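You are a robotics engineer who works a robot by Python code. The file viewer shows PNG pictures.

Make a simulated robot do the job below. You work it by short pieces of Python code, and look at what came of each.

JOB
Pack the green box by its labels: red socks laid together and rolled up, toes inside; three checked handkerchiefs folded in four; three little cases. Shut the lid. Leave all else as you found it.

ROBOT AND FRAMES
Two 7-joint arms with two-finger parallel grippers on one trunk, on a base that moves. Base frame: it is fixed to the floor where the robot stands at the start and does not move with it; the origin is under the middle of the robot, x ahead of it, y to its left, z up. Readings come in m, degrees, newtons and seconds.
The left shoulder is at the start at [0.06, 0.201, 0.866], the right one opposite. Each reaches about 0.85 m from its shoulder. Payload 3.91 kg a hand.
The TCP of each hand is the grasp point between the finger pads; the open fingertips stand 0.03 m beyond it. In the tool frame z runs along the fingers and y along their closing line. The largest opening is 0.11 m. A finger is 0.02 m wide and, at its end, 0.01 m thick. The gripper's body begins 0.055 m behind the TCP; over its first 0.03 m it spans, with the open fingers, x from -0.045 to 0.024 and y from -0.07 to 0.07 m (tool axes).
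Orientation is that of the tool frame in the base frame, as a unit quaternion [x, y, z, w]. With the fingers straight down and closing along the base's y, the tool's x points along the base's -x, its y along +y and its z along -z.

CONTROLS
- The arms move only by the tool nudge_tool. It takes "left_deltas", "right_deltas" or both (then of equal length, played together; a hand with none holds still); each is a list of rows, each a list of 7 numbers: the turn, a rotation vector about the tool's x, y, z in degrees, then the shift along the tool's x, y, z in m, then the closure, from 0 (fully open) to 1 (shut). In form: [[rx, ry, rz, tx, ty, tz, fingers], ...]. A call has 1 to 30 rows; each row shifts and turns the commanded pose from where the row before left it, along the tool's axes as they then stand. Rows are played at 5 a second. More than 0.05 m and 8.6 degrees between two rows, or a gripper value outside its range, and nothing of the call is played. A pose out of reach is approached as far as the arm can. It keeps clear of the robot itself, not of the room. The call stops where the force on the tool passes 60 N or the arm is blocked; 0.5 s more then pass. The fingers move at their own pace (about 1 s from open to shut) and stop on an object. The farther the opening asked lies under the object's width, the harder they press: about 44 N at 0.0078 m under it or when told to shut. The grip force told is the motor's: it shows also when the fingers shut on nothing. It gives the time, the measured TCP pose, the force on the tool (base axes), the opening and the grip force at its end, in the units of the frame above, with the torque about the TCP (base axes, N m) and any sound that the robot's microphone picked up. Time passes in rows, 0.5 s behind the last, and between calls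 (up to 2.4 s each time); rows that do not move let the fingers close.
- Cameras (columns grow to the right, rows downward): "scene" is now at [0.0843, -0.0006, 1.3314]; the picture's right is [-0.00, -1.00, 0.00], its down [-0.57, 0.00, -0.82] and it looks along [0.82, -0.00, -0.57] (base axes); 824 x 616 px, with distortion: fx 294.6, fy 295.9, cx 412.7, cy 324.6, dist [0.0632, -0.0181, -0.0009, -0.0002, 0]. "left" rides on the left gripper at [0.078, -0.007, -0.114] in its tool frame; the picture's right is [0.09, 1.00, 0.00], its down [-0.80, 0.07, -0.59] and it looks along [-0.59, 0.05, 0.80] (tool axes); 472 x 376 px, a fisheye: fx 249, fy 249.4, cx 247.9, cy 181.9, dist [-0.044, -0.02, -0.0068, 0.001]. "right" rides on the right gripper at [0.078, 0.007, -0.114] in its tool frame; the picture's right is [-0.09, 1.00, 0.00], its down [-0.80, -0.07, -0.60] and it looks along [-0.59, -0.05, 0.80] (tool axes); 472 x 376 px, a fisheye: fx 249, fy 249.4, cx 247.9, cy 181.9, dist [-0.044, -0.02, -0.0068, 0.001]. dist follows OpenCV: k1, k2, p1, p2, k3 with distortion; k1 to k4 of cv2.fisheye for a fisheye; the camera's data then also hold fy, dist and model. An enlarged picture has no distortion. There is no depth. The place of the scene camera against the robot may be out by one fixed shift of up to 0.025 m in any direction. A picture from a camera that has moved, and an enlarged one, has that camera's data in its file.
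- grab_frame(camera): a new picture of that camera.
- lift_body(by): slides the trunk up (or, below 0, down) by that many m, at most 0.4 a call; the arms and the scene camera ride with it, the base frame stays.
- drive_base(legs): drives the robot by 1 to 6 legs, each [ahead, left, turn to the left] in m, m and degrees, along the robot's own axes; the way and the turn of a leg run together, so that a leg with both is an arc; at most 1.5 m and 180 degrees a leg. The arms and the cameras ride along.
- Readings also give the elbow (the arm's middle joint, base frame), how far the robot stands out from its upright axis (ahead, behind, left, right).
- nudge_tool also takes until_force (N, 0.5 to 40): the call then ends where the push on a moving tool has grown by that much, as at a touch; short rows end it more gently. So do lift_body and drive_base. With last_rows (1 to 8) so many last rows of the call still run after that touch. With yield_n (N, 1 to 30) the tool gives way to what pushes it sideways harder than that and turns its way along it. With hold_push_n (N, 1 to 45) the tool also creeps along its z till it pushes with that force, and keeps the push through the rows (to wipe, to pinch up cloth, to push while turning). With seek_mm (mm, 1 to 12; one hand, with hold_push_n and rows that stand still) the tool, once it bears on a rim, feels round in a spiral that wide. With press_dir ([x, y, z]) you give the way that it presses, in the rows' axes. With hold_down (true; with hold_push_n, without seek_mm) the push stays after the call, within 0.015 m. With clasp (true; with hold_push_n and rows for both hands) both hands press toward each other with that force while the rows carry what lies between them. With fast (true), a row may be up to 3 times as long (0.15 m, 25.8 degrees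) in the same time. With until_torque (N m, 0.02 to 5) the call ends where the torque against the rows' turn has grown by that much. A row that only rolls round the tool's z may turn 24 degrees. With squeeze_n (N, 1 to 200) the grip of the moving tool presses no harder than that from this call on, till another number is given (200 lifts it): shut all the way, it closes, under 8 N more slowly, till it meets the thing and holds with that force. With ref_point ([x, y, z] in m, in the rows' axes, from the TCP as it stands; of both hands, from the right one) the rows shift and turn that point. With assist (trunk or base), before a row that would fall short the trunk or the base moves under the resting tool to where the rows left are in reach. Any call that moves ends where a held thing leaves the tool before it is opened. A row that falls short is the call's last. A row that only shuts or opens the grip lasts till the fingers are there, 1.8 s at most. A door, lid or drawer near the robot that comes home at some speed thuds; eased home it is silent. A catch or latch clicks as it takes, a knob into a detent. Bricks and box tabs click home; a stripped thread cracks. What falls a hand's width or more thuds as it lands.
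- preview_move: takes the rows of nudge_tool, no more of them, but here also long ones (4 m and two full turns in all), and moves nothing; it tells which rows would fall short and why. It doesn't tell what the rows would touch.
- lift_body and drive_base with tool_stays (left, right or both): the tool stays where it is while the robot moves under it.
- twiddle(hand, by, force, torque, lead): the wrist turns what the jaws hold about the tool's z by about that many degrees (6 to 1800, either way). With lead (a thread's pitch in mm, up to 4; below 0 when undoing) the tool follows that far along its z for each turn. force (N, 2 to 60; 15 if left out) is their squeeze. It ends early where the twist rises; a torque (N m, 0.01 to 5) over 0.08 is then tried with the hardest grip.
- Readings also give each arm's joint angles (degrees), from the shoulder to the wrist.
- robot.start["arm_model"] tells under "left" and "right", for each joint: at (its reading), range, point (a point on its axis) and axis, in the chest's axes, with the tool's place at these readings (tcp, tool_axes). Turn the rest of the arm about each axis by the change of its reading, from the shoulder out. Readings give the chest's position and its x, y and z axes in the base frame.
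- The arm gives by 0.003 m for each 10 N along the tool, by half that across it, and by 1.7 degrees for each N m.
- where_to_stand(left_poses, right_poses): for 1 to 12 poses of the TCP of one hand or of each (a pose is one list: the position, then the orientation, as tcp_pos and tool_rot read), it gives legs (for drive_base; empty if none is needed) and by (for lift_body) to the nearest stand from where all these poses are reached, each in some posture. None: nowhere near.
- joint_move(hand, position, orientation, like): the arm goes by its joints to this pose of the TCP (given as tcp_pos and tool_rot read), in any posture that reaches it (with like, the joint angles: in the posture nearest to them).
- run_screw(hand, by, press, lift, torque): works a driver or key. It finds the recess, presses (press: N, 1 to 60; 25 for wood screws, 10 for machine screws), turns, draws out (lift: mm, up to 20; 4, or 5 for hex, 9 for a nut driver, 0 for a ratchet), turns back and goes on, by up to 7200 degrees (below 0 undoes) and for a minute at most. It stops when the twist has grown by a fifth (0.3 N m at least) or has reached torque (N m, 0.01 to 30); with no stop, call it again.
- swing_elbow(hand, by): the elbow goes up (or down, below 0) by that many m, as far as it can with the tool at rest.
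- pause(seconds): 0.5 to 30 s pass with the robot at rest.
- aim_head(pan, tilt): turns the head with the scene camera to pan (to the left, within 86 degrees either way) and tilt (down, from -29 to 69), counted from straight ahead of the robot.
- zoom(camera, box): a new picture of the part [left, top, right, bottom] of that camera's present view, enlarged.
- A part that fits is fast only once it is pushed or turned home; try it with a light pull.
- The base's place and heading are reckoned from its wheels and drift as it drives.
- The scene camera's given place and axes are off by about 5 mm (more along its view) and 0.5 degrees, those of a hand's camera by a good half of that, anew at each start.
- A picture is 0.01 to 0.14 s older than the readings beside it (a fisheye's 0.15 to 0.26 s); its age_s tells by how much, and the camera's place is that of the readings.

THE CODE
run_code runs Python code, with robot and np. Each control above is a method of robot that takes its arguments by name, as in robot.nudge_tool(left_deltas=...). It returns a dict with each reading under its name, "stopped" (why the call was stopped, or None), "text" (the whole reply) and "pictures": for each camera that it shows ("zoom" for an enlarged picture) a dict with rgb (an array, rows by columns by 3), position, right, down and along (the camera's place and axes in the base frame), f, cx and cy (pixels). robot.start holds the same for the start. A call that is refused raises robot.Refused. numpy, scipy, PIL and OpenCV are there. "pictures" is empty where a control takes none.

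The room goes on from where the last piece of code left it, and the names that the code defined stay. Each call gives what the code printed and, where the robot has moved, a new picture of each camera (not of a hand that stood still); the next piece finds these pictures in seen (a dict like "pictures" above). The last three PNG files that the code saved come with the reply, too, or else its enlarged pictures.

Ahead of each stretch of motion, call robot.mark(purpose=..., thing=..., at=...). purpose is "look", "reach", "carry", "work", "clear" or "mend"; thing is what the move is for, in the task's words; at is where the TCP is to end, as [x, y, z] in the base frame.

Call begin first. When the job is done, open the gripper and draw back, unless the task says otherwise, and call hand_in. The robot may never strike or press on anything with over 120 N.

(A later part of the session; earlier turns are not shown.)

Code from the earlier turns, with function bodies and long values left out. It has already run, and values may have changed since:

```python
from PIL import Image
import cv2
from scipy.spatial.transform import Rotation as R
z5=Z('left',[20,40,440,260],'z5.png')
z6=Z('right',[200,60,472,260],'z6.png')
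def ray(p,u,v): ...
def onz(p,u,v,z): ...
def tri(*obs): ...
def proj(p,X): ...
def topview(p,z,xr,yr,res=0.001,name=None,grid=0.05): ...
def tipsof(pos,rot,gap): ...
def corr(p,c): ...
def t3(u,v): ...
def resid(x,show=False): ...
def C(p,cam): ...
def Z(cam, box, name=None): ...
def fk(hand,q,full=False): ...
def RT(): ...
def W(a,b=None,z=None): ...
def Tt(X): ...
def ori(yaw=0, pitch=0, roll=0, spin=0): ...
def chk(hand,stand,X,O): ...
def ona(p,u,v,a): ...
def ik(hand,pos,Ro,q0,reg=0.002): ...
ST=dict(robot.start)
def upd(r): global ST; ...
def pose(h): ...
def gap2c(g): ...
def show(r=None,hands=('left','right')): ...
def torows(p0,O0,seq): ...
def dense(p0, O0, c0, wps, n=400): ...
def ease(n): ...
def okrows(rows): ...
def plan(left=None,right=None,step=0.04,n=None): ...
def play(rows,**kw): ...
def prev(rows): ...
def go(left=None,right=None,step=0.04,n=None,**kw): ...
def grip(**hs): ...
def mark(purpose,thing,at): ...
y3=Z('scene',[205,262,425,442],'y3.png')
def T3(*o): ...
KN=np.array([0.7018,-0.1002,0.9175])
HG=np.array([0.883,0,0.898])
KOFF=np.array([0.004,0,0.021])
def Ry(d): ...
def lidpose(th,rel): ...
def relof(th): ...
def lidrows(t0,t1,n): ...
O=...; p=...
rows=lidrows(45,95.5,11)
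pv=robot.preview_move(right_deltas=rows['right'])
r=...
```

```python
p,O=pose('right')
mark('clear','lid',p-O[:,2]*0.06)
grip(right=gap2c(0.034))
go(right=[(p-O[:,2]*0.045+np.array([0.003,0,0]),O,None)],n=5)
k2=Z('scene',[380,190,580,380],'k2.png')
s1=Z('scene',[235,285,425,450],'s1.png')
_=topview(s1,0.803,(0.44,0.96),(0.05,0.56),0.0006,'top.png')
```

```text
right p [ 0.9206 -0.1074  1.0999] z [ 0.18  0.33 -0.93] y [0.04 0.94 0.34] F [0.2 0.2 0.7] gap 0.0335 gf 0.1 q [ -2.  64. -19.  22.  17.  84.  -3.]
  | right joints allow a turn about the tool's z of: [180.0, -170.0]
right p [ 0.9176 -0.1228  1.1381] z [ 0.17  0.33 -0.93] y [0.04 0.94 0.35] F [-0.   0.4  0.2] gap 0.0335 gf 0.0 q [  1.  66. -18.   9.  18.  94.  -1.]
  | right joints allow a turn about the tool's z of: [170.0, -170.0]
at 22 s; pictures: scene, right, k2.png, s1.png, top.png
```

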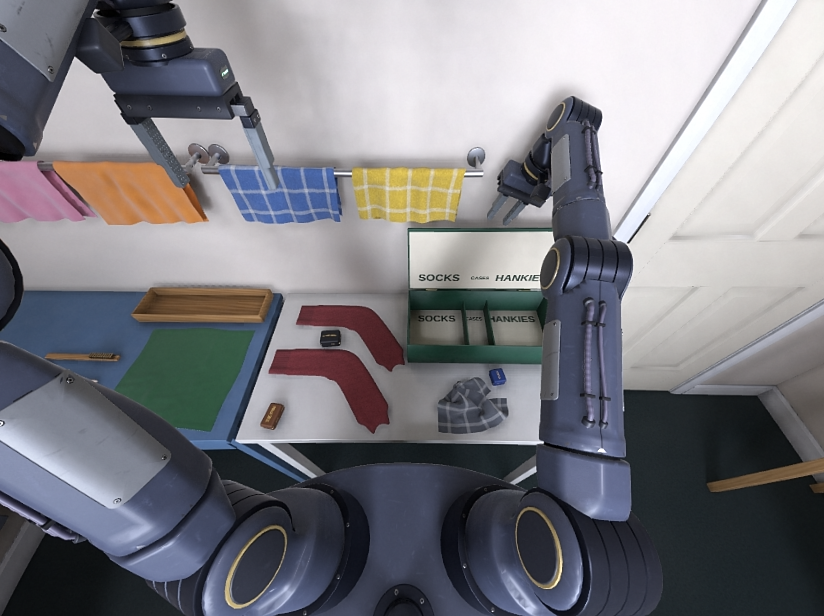

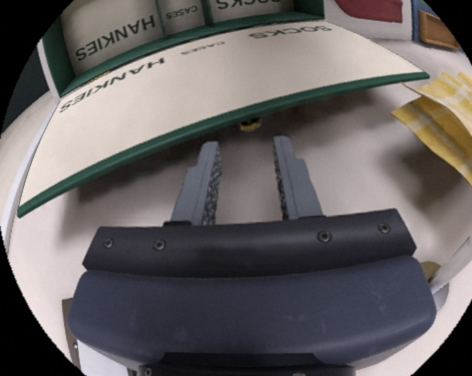

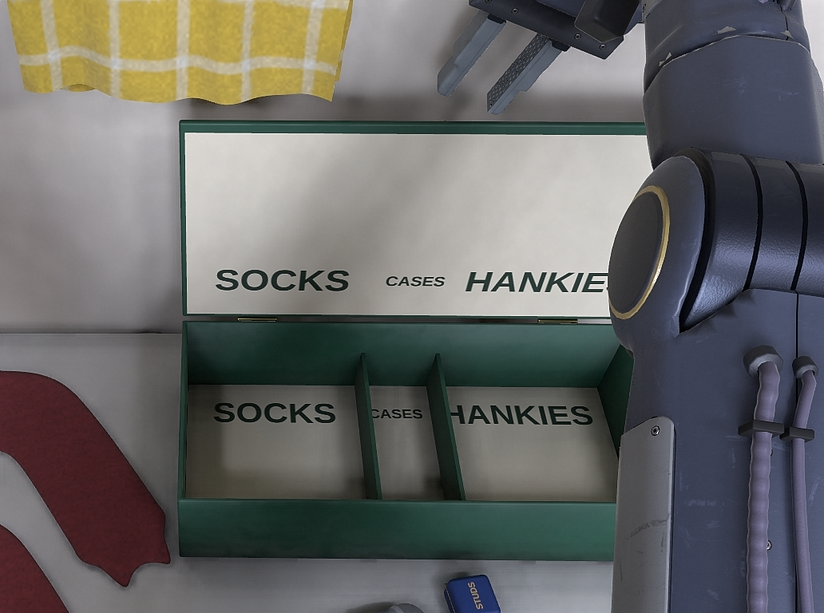

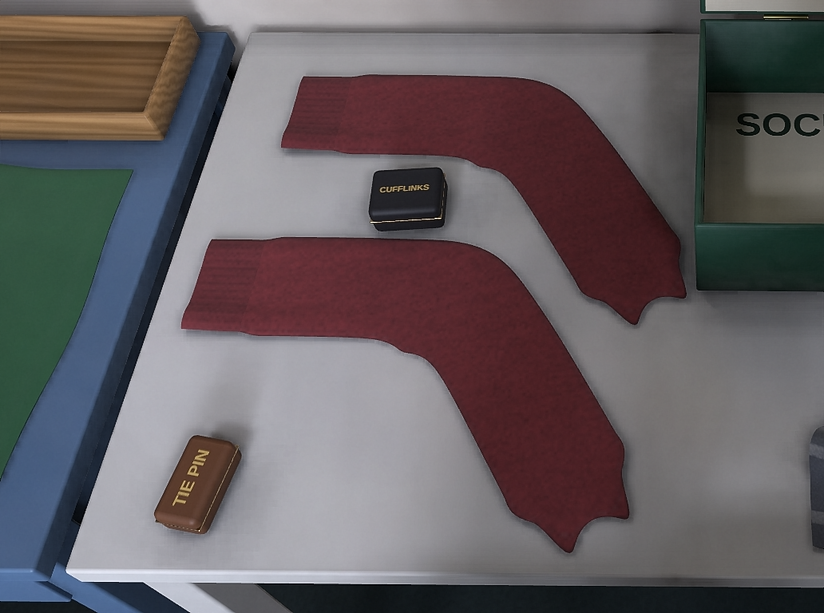

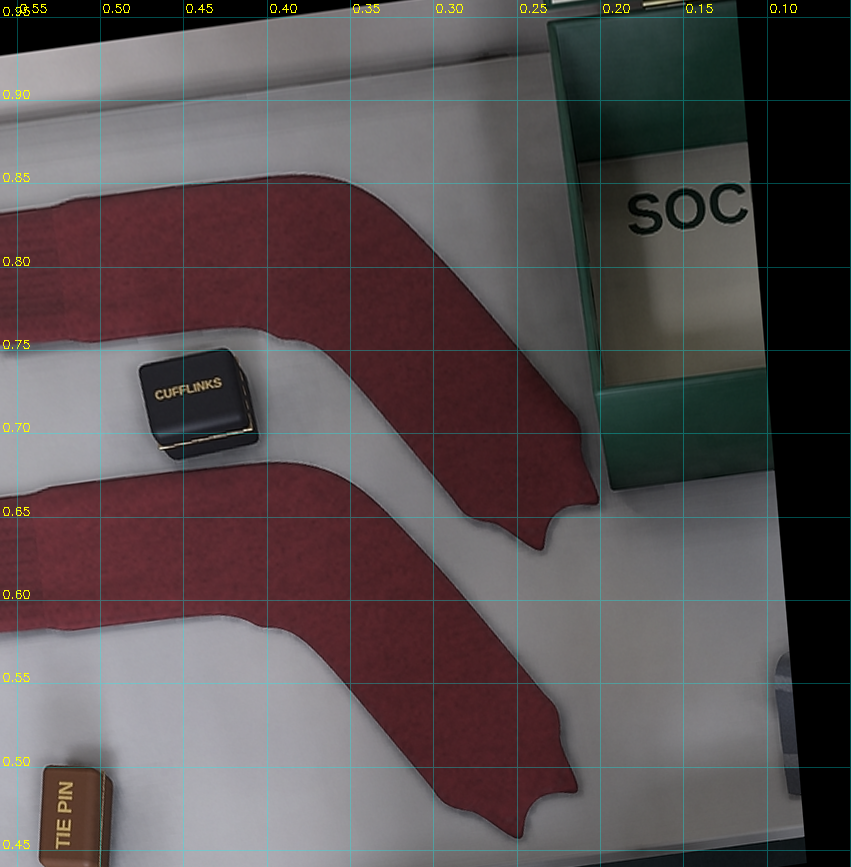

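```python
ZT=0.801
def top(p,z,ar,br,res=0.0006,name='top.png',grid=0.02,pts=None):
    xs=np.arange(ar[1],ar[0],-res); ys=np.arange(br[1],br[0],-res)
    X,Y=np.meshgrid(xs,ys,indexing='ij')
    P=W(np.stack([X.ravel(),Y.ravel(),np.full(X.size,z)],1))
    uv=proj(p,P).reshape(len(xs),len(ys),2).astype(np.float32)
    im=np.ascontiguousarray(cv2.remap(p['rgb'],uv[...,0],uv[...,1],cv2.INTER_CUBIC))
    im=(255*(im/255.)**0.8).astype(np.uint8)
    if grid:
        ov=im.copy()
        for x in np.arange(np.ceil(ar[0]/grid)*grid,ar[1],grid):
            r=int(round((ar[1]-x)/res)); cv2.line(ov,(0,r),(im.shape[1],r),(0,255,255),1)
        for y in np.arange(np.ceil(br[0]/grid)*grid,br[1],grid):
            c=int(round((br[1]-y)/res)); cv2.line(ov,(c,0),(c,im.shape[0]),(0,255,255),1)
        im=cv2.addWeighted(im,0.82,ov,0.18,0)
        for x in np.arange(np.ceil(ar[0]/grid)*grid,ar[1],grid):
            r=int(round((ar[1]-x)/res)); cv2.putText(im,'%d'%round(x*100),(2,r+4),0,0.42,(255,255,0),1,cv2.LINE_AA)
        for y in np.arange(np.ceil(br[0]/grid)*grid,br[1],grid):
            c=int(round((br[1]-y)/res)); cv2.putText(im,'%d'%round(y*100),(c-8,12),0,0.42,(255,255,0),1,cv2.LINE_AA)
    for q in (pts if pts is not None else []):
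        cv2.circle(im,(int((br[1]-q[1])/res),int((ar[1]-q[0])/res)),4,(0,255,0),1)
    Image.fromarray(im).save(name)
top(s1,0.804,(0.45,0.95),(0.05,0.56),0.0005)
for n,u1,u2 in [('toeA',(570,552),(589,543)),('toeB',(629,517),(650,508)),('ftoeA',(635,324),(658,320)),('cuff',(181,329),(204,324)),('fcuff',(281,148),(308,152))]:
    print(n,Tt(onz(s1,*u1,0.804)),Tt(onz(y3,*u2,0.804)))
print(Tt(onz(s1,66,568,ZT)),Tt(onz(s1,800,573,ZT)))
```

```text
toeA [0.4844 0.1894 0.804 ] [0.4845 0.1907 0.804 ]
toeB [0.5083 0.1513 0.804 ] [0.5087 0.1519 0.804 ]
ftoeA [0.6542 0.1556 0.804 ] [0.6545 0.1555 0.804 ]
cuff [0.6454 0.4999 0.804 ] [0.6465 0.4998 0.804 ]
fcuff [0.8155 0.4655 0.804 ] [0.8156 0.4654 0.804 ]
[0.4701 0.526  0.801 ] [0.4737 0.0354 0.801 ]
at 22 s; pictures: top.png
```

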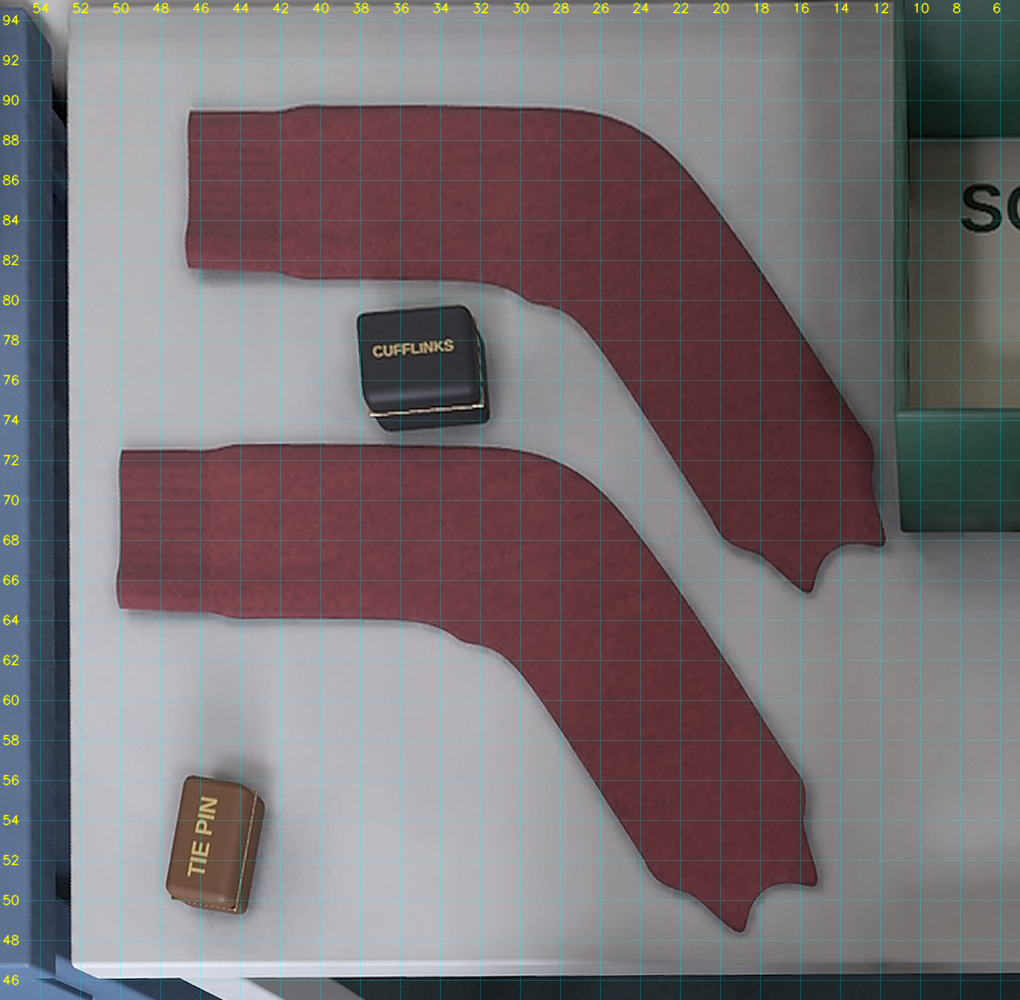

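```python
PT=np.array([0.705,0.1615]); PC=np.array([0.855,0.42]); SH=np.array([-0.170,0.0343])
Ot=ori(-57); Oc=ori(0)
g=gap2c(0.045)
rows=plan(right=[([0.85,-0.11,1.15],ori(-5,8,12),g),([0.73,0.08,1.02],ori(-40,0,3),g),([PT[0],PT[1],0.91],Ot,g),([PT[0],PT[1],0.846],Ot,g)],
          left=[([0.76,0.40,1.02],Oc,g),([0.835,0.417,0.90],Oc,g),([PC[0],PC[1],0.846],Oc,g)])
prev(rows)
```

```text
preview 16 rows: every row is in reach
at 22 s; pictures: scene
```

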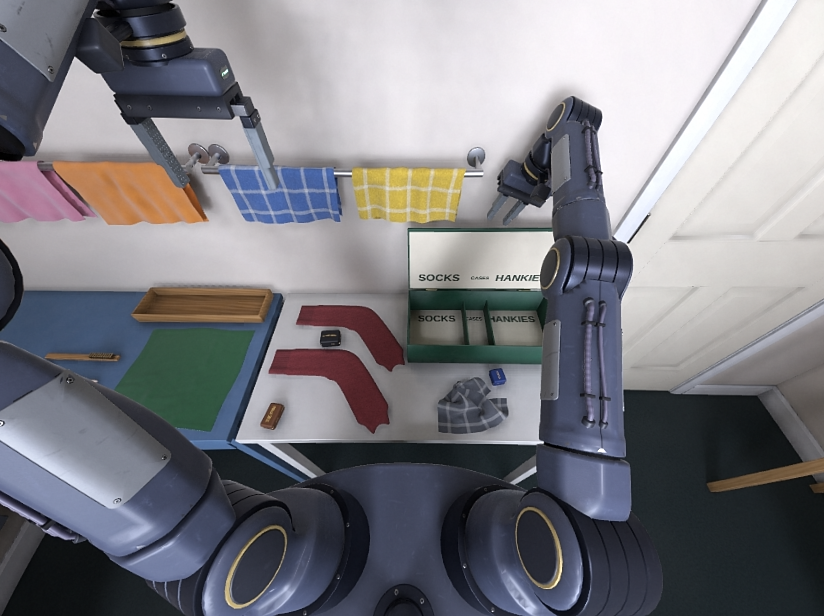

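```python
PT=np.array([0.707,0.1645]); Ot=ori(-57,6)
def tip(P,O,z,d=0.03): return np.array([P[0],P[1],z])-O[:,2]*d
rows=plan(right=[([0.85,-0.11,1.15],ori(-5,8,12),g),([0.73,0.08,1.02],ori(-40,4,3),g),(tip(PT,Ot,0.88),Ot,g),(tip(PT,Ot,0.814),Ot,g)],
          left=[([0.76,0.40,1.02],Oc,g),([0.835,0.417,0.90],Oc,g),(tip(PC,Oc,0.814),Oc,g)])
mark('reach','far red sock',tip(PT,Ot,0.804))
r=play(rows)
```

```text
left p [0.8544 0.42   0.8439] z [-0. -0. -1.] y [-0.  1. -0.] F [ 0.1 -0.1 -0.4] gap 0.0449 gf 0.0 q [ 11.  74.  -5.  42. -17.  61.  -5.]
right p [0.7057 0.1678 0.8443] z [ 0.05 -0.09 -0.99] y [ 0.84  0.55 -0.  ] F [0.  0.1 0.1] gap 0.0452 gf 0.0 q [-47.  80. -30.  74.  12.  42.  84.]
  | left joints allow a turn about the tool's z of: [180.0, -190.0] | right joints allow a turn about the tool's z of: [110.0, -300.0]
at 27 s; pictures: scene, right, left
```

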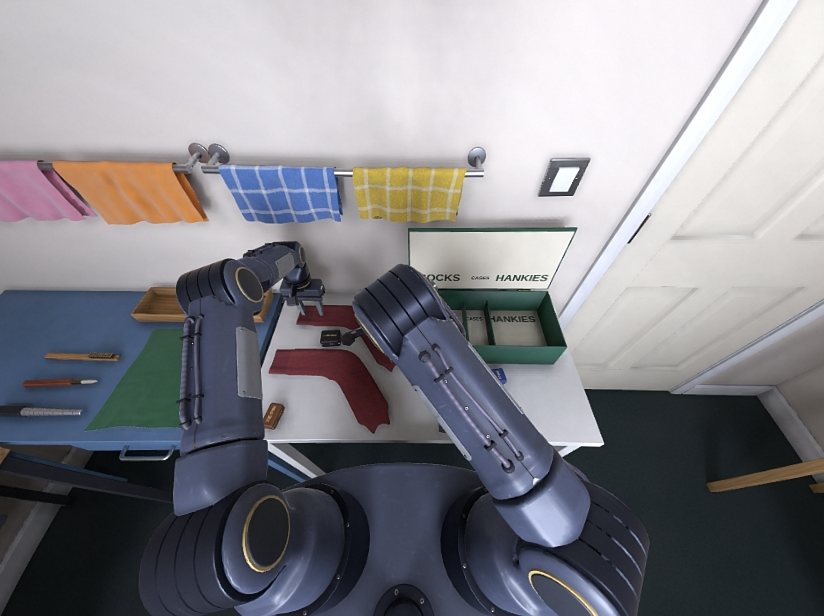

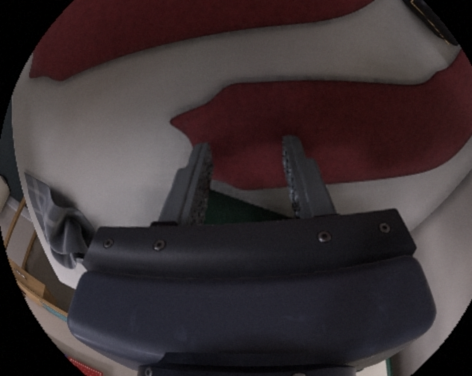

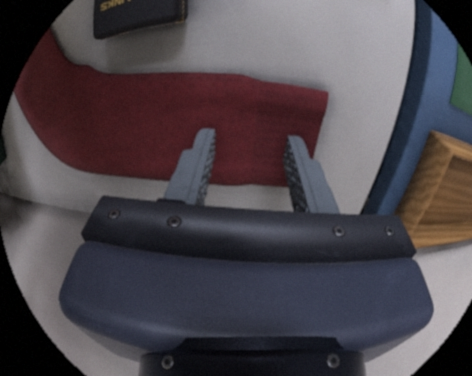

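```python
rows=plan(right=[(tip(PT,Ot,0.798),Ot,g)],left=[(tip(PC,Oc,0.7975),Oc,g)],n=6)
r=play(rows,until_force=2.5)
print(r['text'])
```

```text
STOPPED: stopped in row 6 (left hand): the force on the tool changed by as much as was asked; the commanded pose now lies on the row's line, as far along as the tool got
left p [0.8549 0.4202 0.8337] z [-0. -0. -1.] y [-0.  1. -0.] F [-0.5 -0.1  1.8] gap 0.0449 gf 0.0 q [ 11.  75.  -5.  41. -17.  60.  -5.]
right p [0.7055 0.167  0.8335] z [ 0.06 -0.09 -0.99] y [ 0.84  0.55 -0.  ] F [0.3 0.3 1.1] gap 0.0452 gf 0.0 q [-46.  81. -30.  74.  12.  41.  84.]
  | left joints allow a turn about the tool's z of: [180.0, -190.0] | right joints allow a turn about the tool's z of: [110.0, -300.0] | stopped in row 6 (left hand): the force on the tool changed by as much as was asked; the commanded pose now lies on the row's line, as far along as the tool got
t: 28.5
left_tcp_pos: [0.7964, 0.5226, 0.8337]
left_tool_rot: [-0.063, 0.998, -0.002, -0.001]
left_contact_force: [-0.5, -0.2, 1.8]
left_torque: [0.04, 0.0, 0.0]
left_finger_gap: 0.0449
left_grip_force: 0.0
left_joint angles: [11.4, 75.1, -5.2, 41.1, -16.6, 60.4, -5.1]
left_elbow: [0.529, 0.464, 1.195]
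right_tcp_pos: [0.6795, 0.2529, 0.8335]
right_tool_rot: [0.42, 0.906, -0.022, 0.047]
right_contact_force: [0.3, 0.3, 1.1]
right_torque: [0.0, 0.02, 0.0]
right_finger_gap: 0.0452
right_grip_force: 0.0
right_joint angles: [-46.4, 80.8, -30.1, 73.6, 12.2, 41.3, 84.2]
right_elbow: [0.478, 0.169, 1.27]
left joints allow a turn about the tool's z of: [180.0, -190.0]
right joints allow a turn about the tool's z of: [110.0, -300.0]
trunk travel left (down, up): [-0.58, 0.01]
robot x, y, heading: [0.1898, 0.1219, 7.5]
stands out: [0.7, 0.29, 0.37, 0.3]
chest position: [0.1938, 0.1258, 1.1355]
chest axes: [[0.9912, 0.1321, -0.0026], [-0.1321, 0.9912, -0.0011], [0.0024, 0.0015, 1.0]]
head pan, tilt: [0.1, 54.0]
stopped in row 6 (left hand): the force on the tool changed by as much as was asked; the commanded pose now lies on the row's line, as far along as the tool got
at 28 s; pictures: scene, right, left
```

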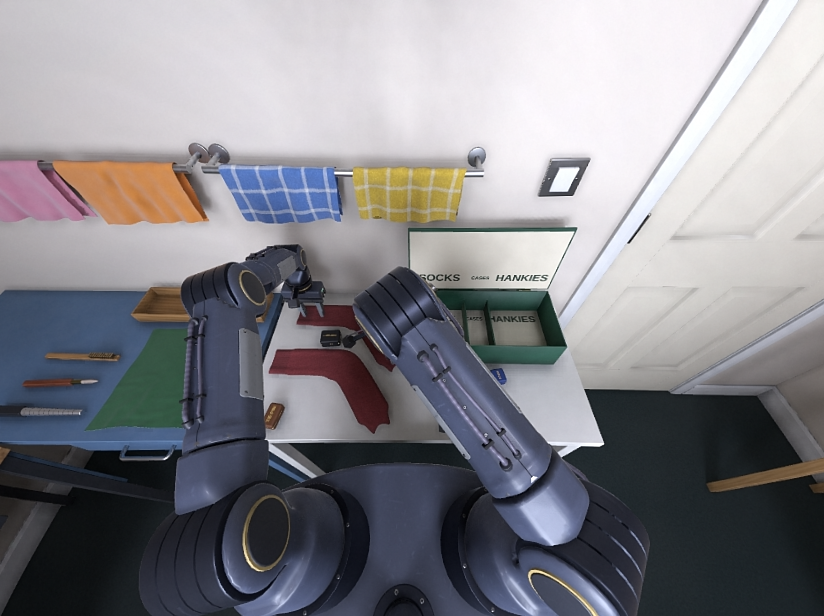

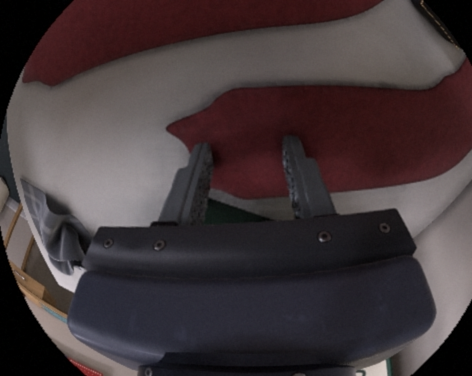

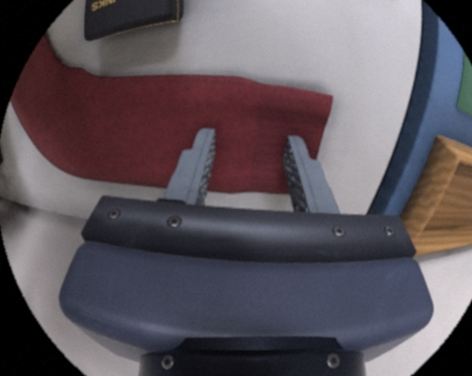

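```python
Z0=[0,0,0,0,0,0]
mark('reach','far red sock',tip(PT,Ot,0.803))
r=play({'left':[Z0+[g],Z0+[g],Z0+[1]],'right':[Z0+[g],Z0+[g],Z0+[1]]},hold_push_n=4,squeeze_n=15)
h1=Z('right',[130,40,370,240],'h1.png'); h2=Z('left',[130,40,370,240],'h2.png'); h3=Z('scene',[270,270,390,360],'h3.png')
```

```text
left p [0.8547 0.4193 0.8335] z [ 0. -0. -1.] y [-0.  1. -0.] F [-0.9 -1.6  3. ] gap 0.0035 gf 18.4 q [ 11.  75.  -5.  42. -17.  60.  -5.]
right p [0.7057 0.1679 0.8331] z [ 0.06 -0.09 -0.99] y [0.84 0.55 0.  ] F [0.7 0.5 5.1] gap 0.0035 gf 14.2 q [-47.  81. -30.  74.  12.  41.  84.]
  | left joints allow a turn about the tool's z of: [180.0, -190.0] | right joints allow a turn about the tool's z of: [110.0, -300.0]
at 33 s; pictures: scene, right, left, h1.png, h2.png, h3.png
```

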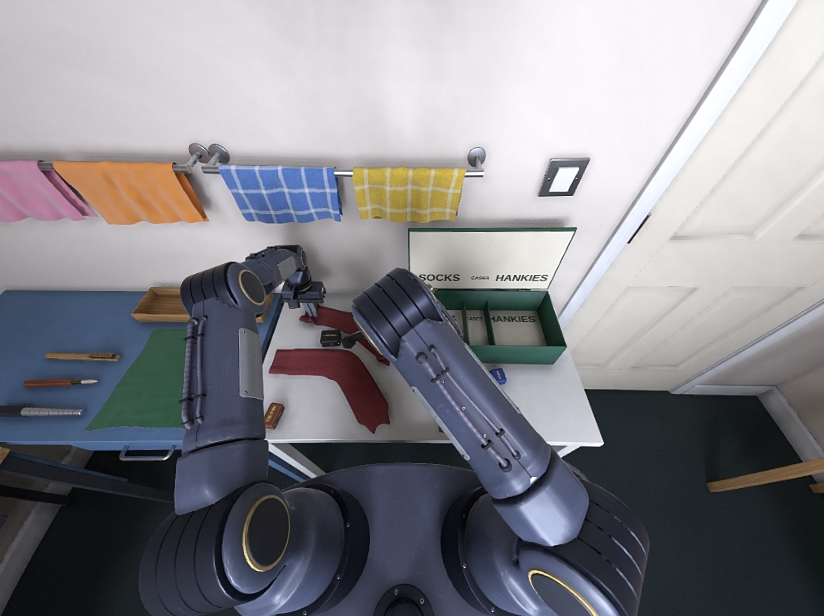

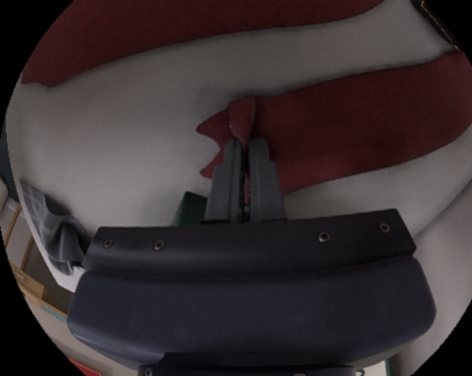

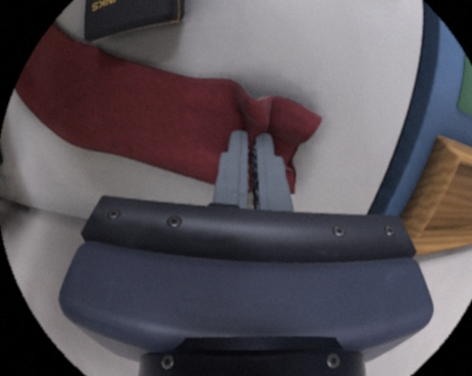

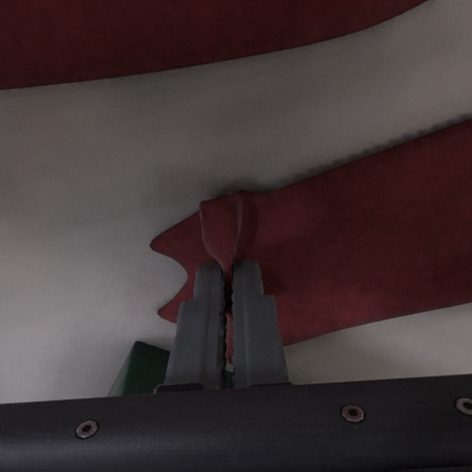

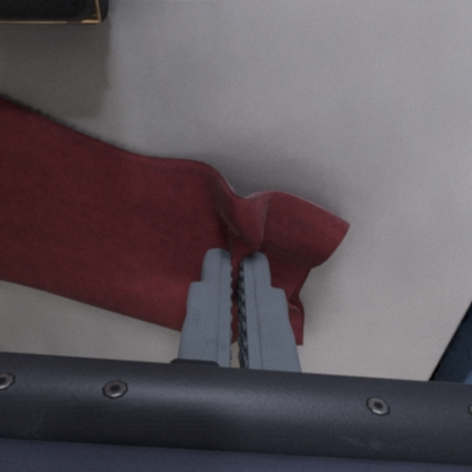

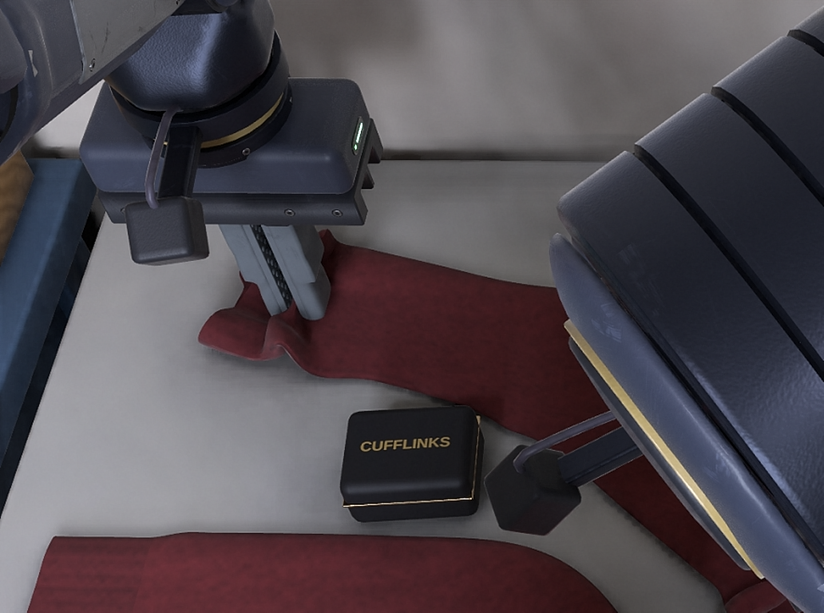

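```python
f=np.array([0.84,0.545])
PT2=PT+0.0205*f+SH; PC2=PC+np.array([0,-0.0205])+SH
nrm=np.array([0.86,-0.51])
off=0.085*nrm
mark('carry','far red sock',tip(PT2,Ot,0.808))
rows=plan(right=[(tip(PT+0.3*(PT2+off-PT)+[0,0.008],Ot,0.875),Ot,1),(tip(PT2+off*[1,0.5],Ot,0.915),Ot,1)],
          left=[(tip(PC+0.3*(PC2+off-PC),Oc,0.875),Oc,1),(tip(PC2+off*[1,0.5],Oc,0.915),Oc,1)],step=0.025)
print(PT2,PC2,tip(PT2+off*[1,0.5],Ot,0.915))
r=play(rows)
h3=Z('scene',[250,260,430,420],'h3.png')
```

```text
[0.5542 0.21  ] [0.685  0.4338] [0.6256 0.1909 0.9448]
left p [0.7582 0.4123 0.9437] z [ 0.    0.01 -1.  ] y [-0.    1.    0.01] F [-0.1  0.  -0.1] gap 0.0035 gf 17.9 q [  6.  47.  -8.  78. -18.  52.  -0.]
right p [0.6264 0.1899 0.9439] z [ 0.05 -0.08 -1.  ] y [ 0.84  0.54 -0.  ] F [ 0.2  0.4 -0.3] gap 0.0035 gf 14.5 q [-61.  65. -32.  89.  12.  46.  90.]
  | left joints allow a turn about the tool's z of: [190.0, -210.0] | right joints allow a turn about the tool's z of: [110.0, -310.0]
at 35 s; pictures: scene, right, left, h3.png
```

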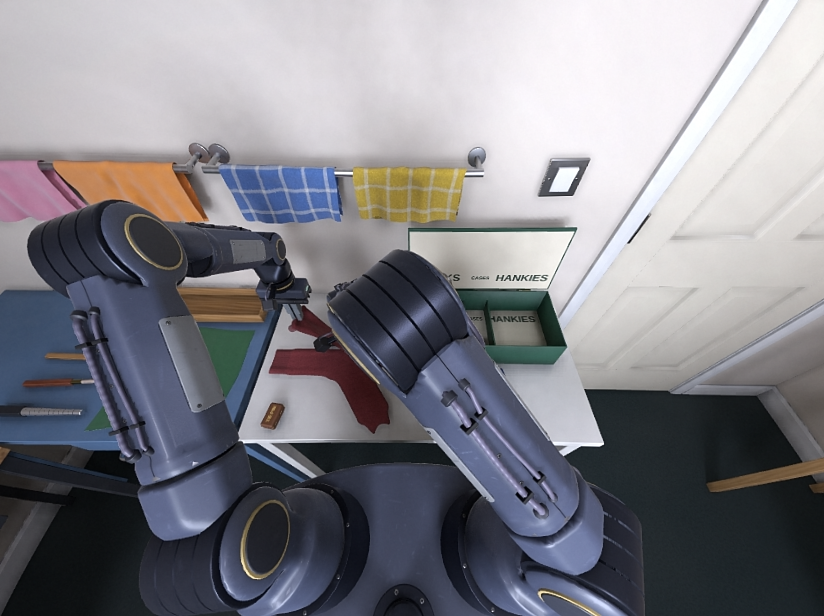

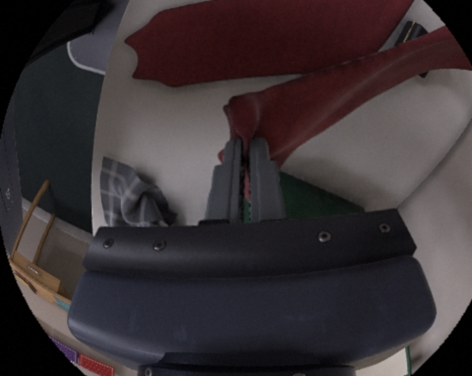

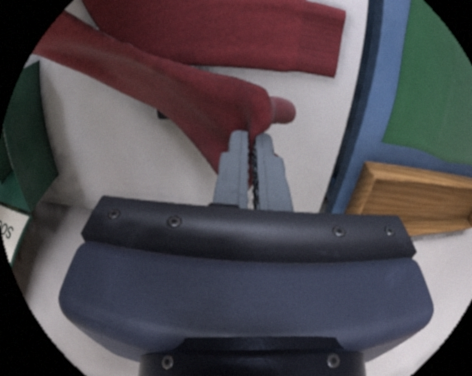

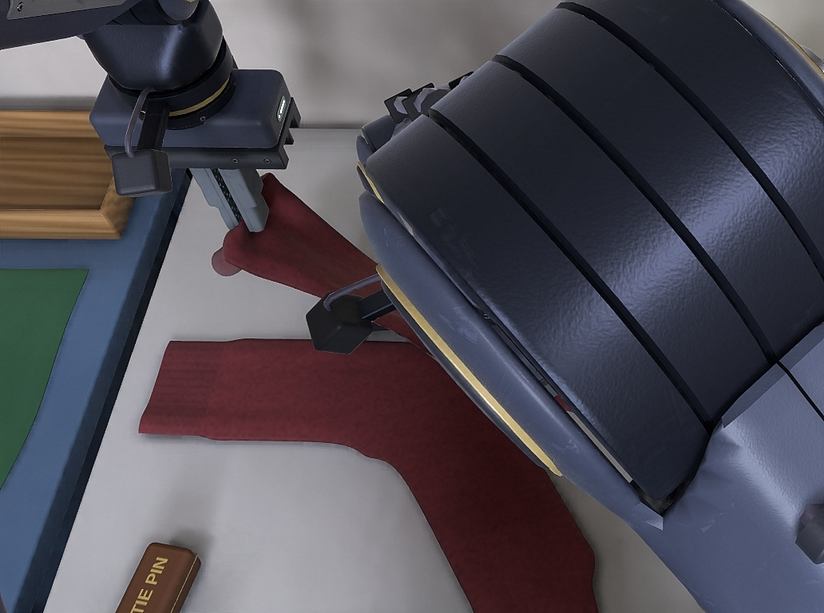

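```python
def big(cam,name=None,box=None,s=3,gam=0.65):
    p=seen[cam]; im=p['rgb']
    if box: im=im[box[1]:box[3],box[0]:box[2]]
    im=(255*(im/255.)**gam).astype(np.uint8)
    Image.fromarray(im).resize((im.shape[1]*s,im.shape[0]*s),Image.LANCZOS).save(name or cam+'.png'); return C(p,cam)
def Z(cam, box, name=None,gam=0.7):
    p=robot.zoom(camera=cam, box=box)['pictures']['zoom']
    if name: Image.fromarray((255*(p['rgb']/255.)**gam).astype(np.uint8)).save(name)
    return C(p,cam)
a1=big('right',box=(0,0,472,240)); a2=big('left',box=(0,0,472,240))
```

```text
at 35 s; pictures: right.png, left.png
```

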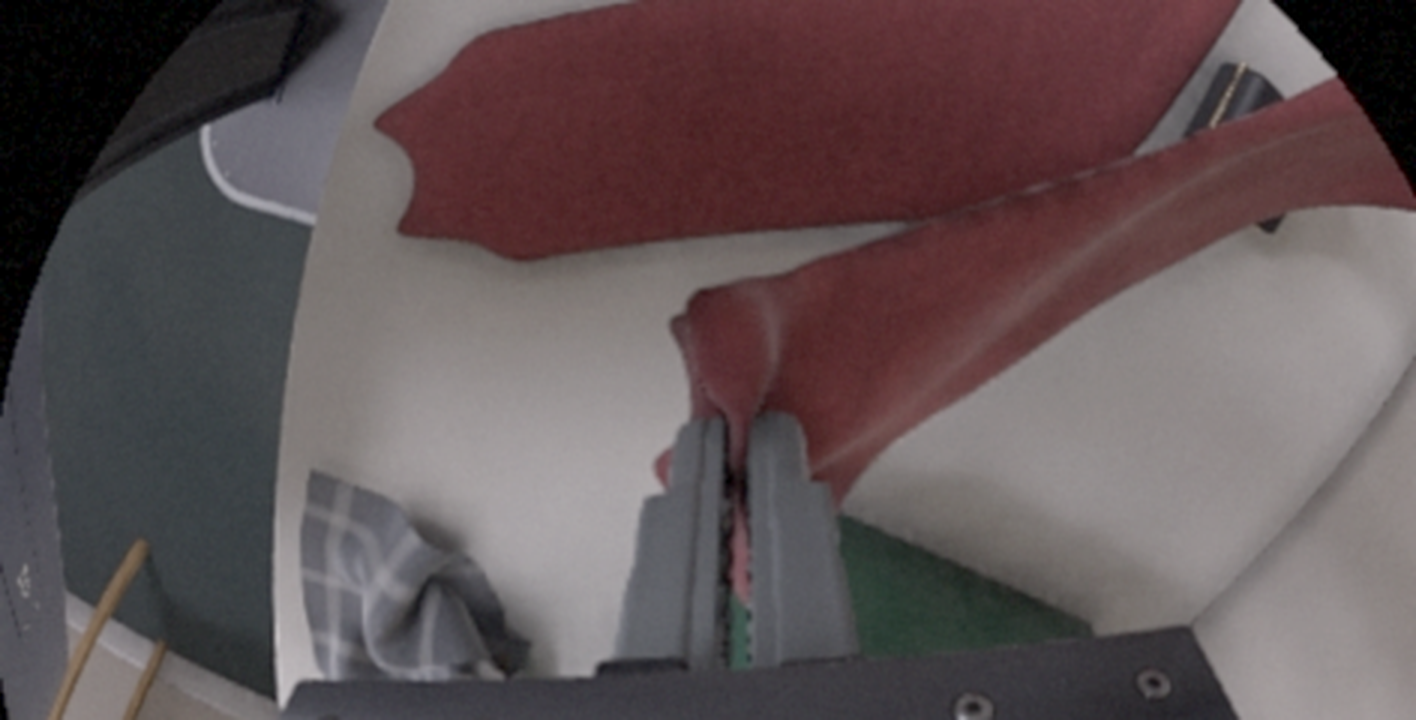

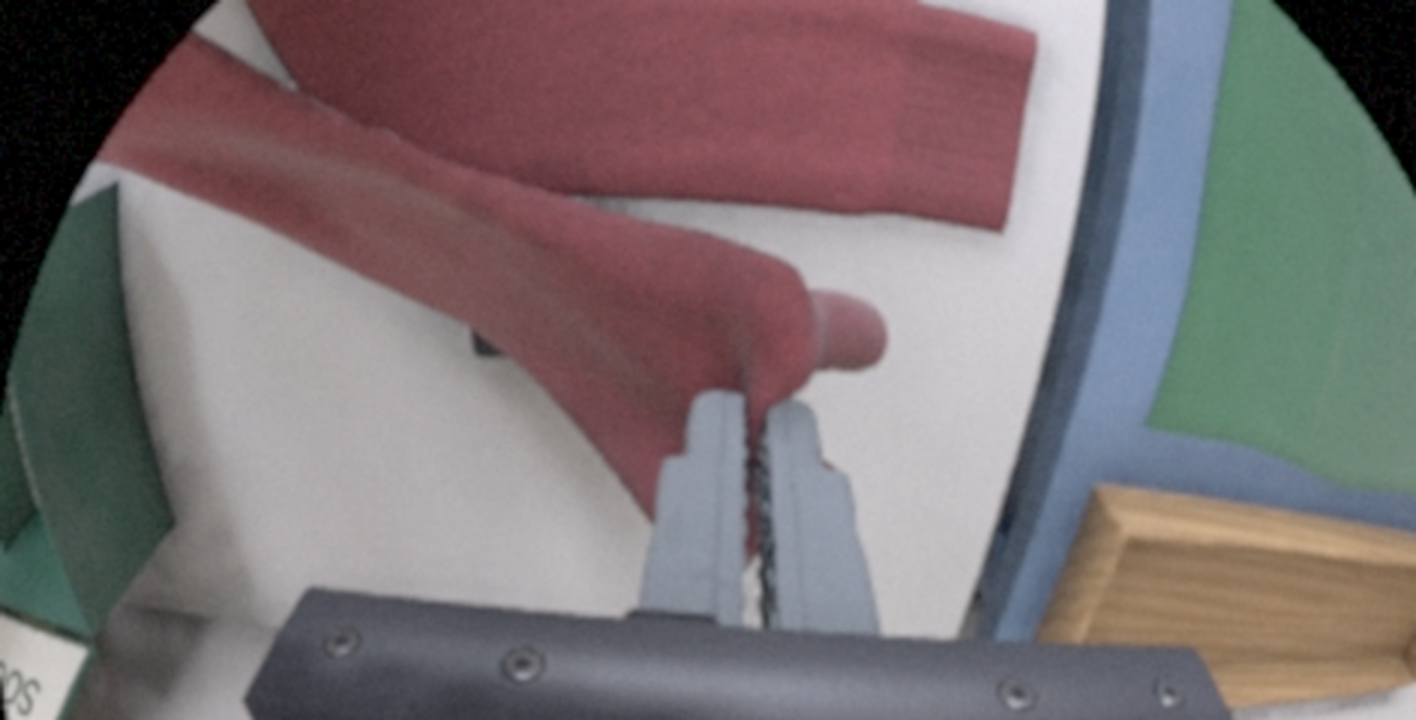

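```python
def wp(P,O,o,z,e=(0,0)): return (tip(P+o*nrm+np.array(e),O,z),O,1)
eR=-0.006*f; eL=np.array([0,0.006])
rows=plan(right=[wp(PT2,Ot,0.098,0.895),wp(PT2,Ot,0.06,0.866),wp(PT2,Ot,0.02,0.835,eR),wp(PT2,Ot,0,0.812)],
          left=[wp(PC2,Oc,0.098,0.895),wp(PC2,Oc,0.06,0.866),wp(PC2,Oc,0.02,0.835,eL),wp(PC2,Oc,0,0.812)],step=0.018)
mark('carry','far red sock',tip(PT2,Ot,0.812))
r=play(rows)
a1=big('right',box=(0,0,472,240)); a2=big('left',box=(0,0,472,240)); h3=Z('scene',[250,290,430,450],'h3.png')
```

```text
left p [0.684  0.4342 0.8426] z [ 0.    0.01 -1.  ] y [0.01 1.   0.01] F [ 0.1 -0.2  0.1] gap 0.0035 gf 18.0 q [ 12.  51. -11.  93. -22.  31.  -1.]
right p [0.5524 0.2123 0.8423] z [ 0.06 -0.09 -0.99] y [0.84 0.55 0.  ] F [0.3 0.1 0.7] gap 0.0035 gf 14.4 q [-66.  76. -26.  96.  17.  30.  95.]
  | left joints allow a turn about the tool's z of: [200.0, -230.0] | right joints allow a turn about the tool's z of: [100.0, -330.0]
at 37 s; pictures: scene, right, left, right.png, left.png, h3.png
```

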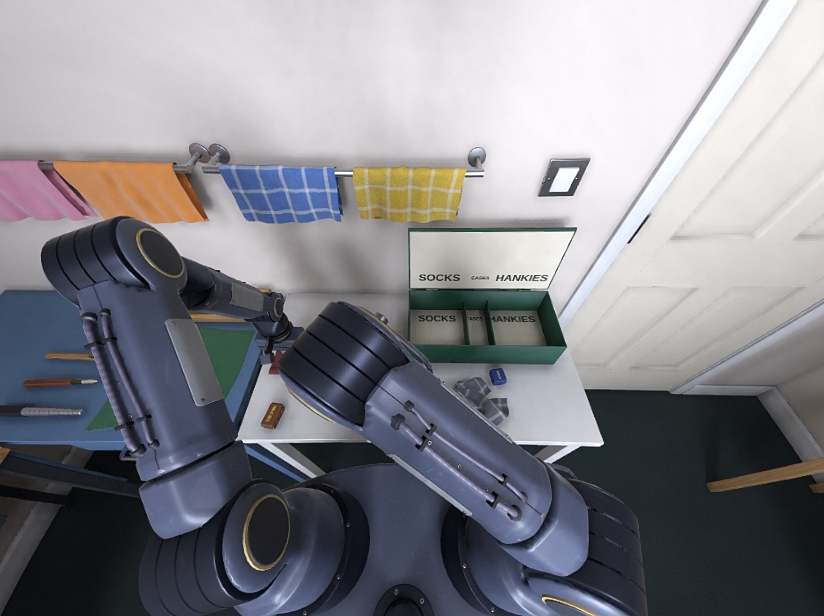

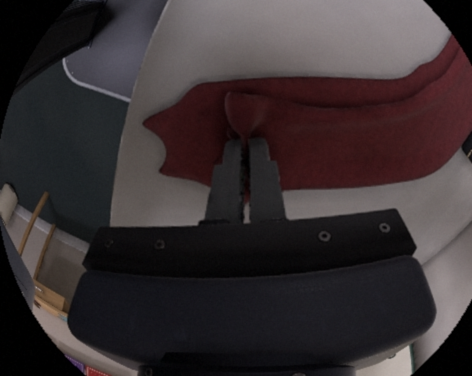

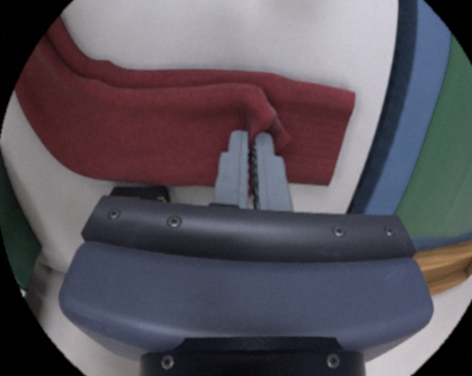

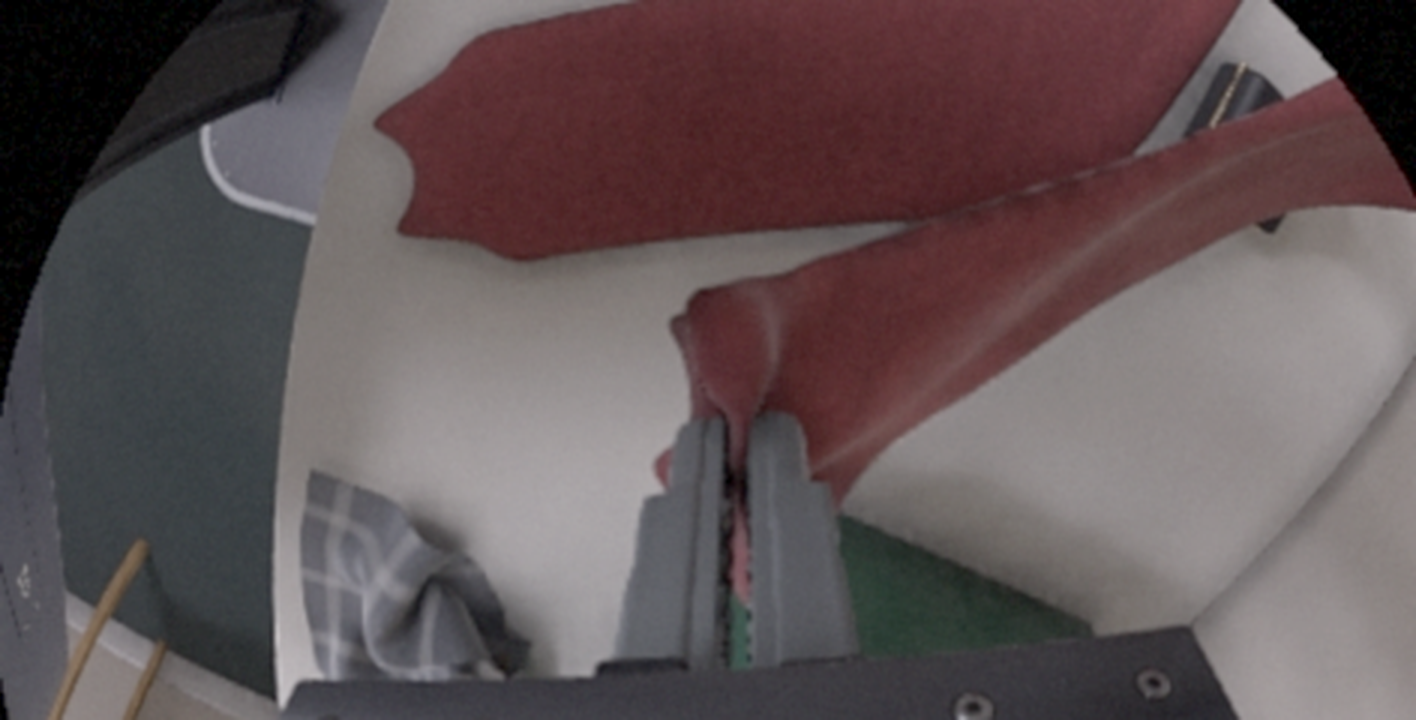

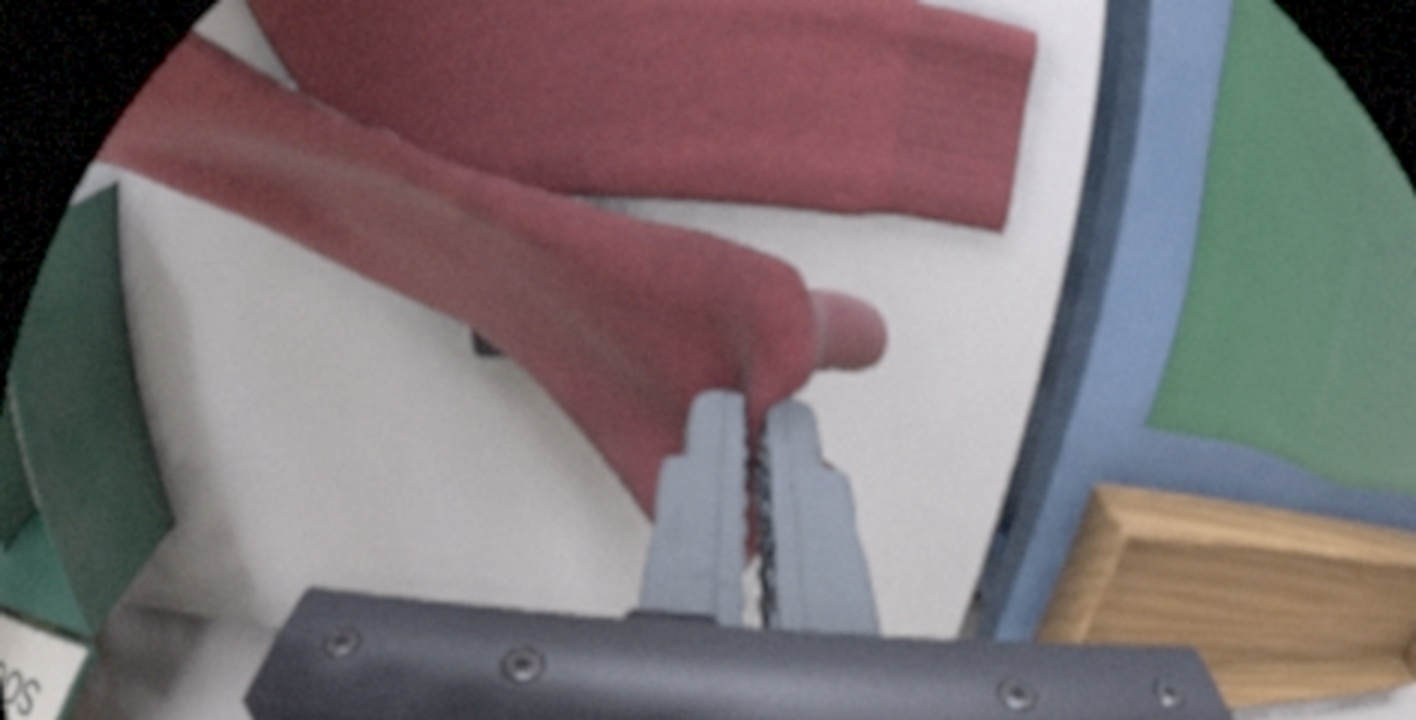

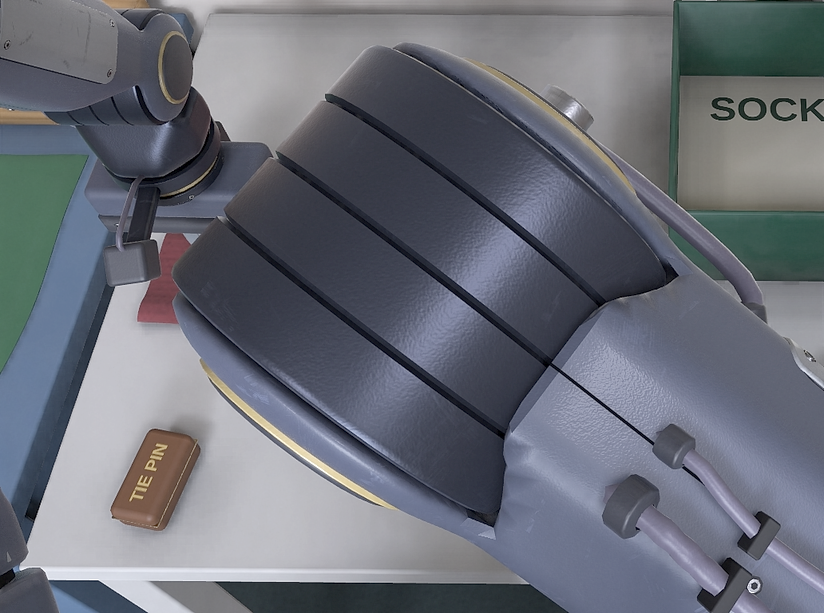

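```python
def big(cam,name=None,box=(0,0,472,240),s=3,gam=0.6):
    p=robot.grab_frame(camera=cam)['pictures'][cam]; im=p['rgb']
    if box: im=im[box[1]:box[3],box[0]:box[2]]
    im=(255*(im/255.)**gam).astype(np.uint8)
    Image.fromarray(im).resize((im.shape[1]*s,im.shape[0]*s),Image.LANCZOS).save(name or cam+'.png'); return C(p,cam)
a1=big('right'); a2=big('left')
```

```text
at 37 s; pictures: right.png, left.png
```

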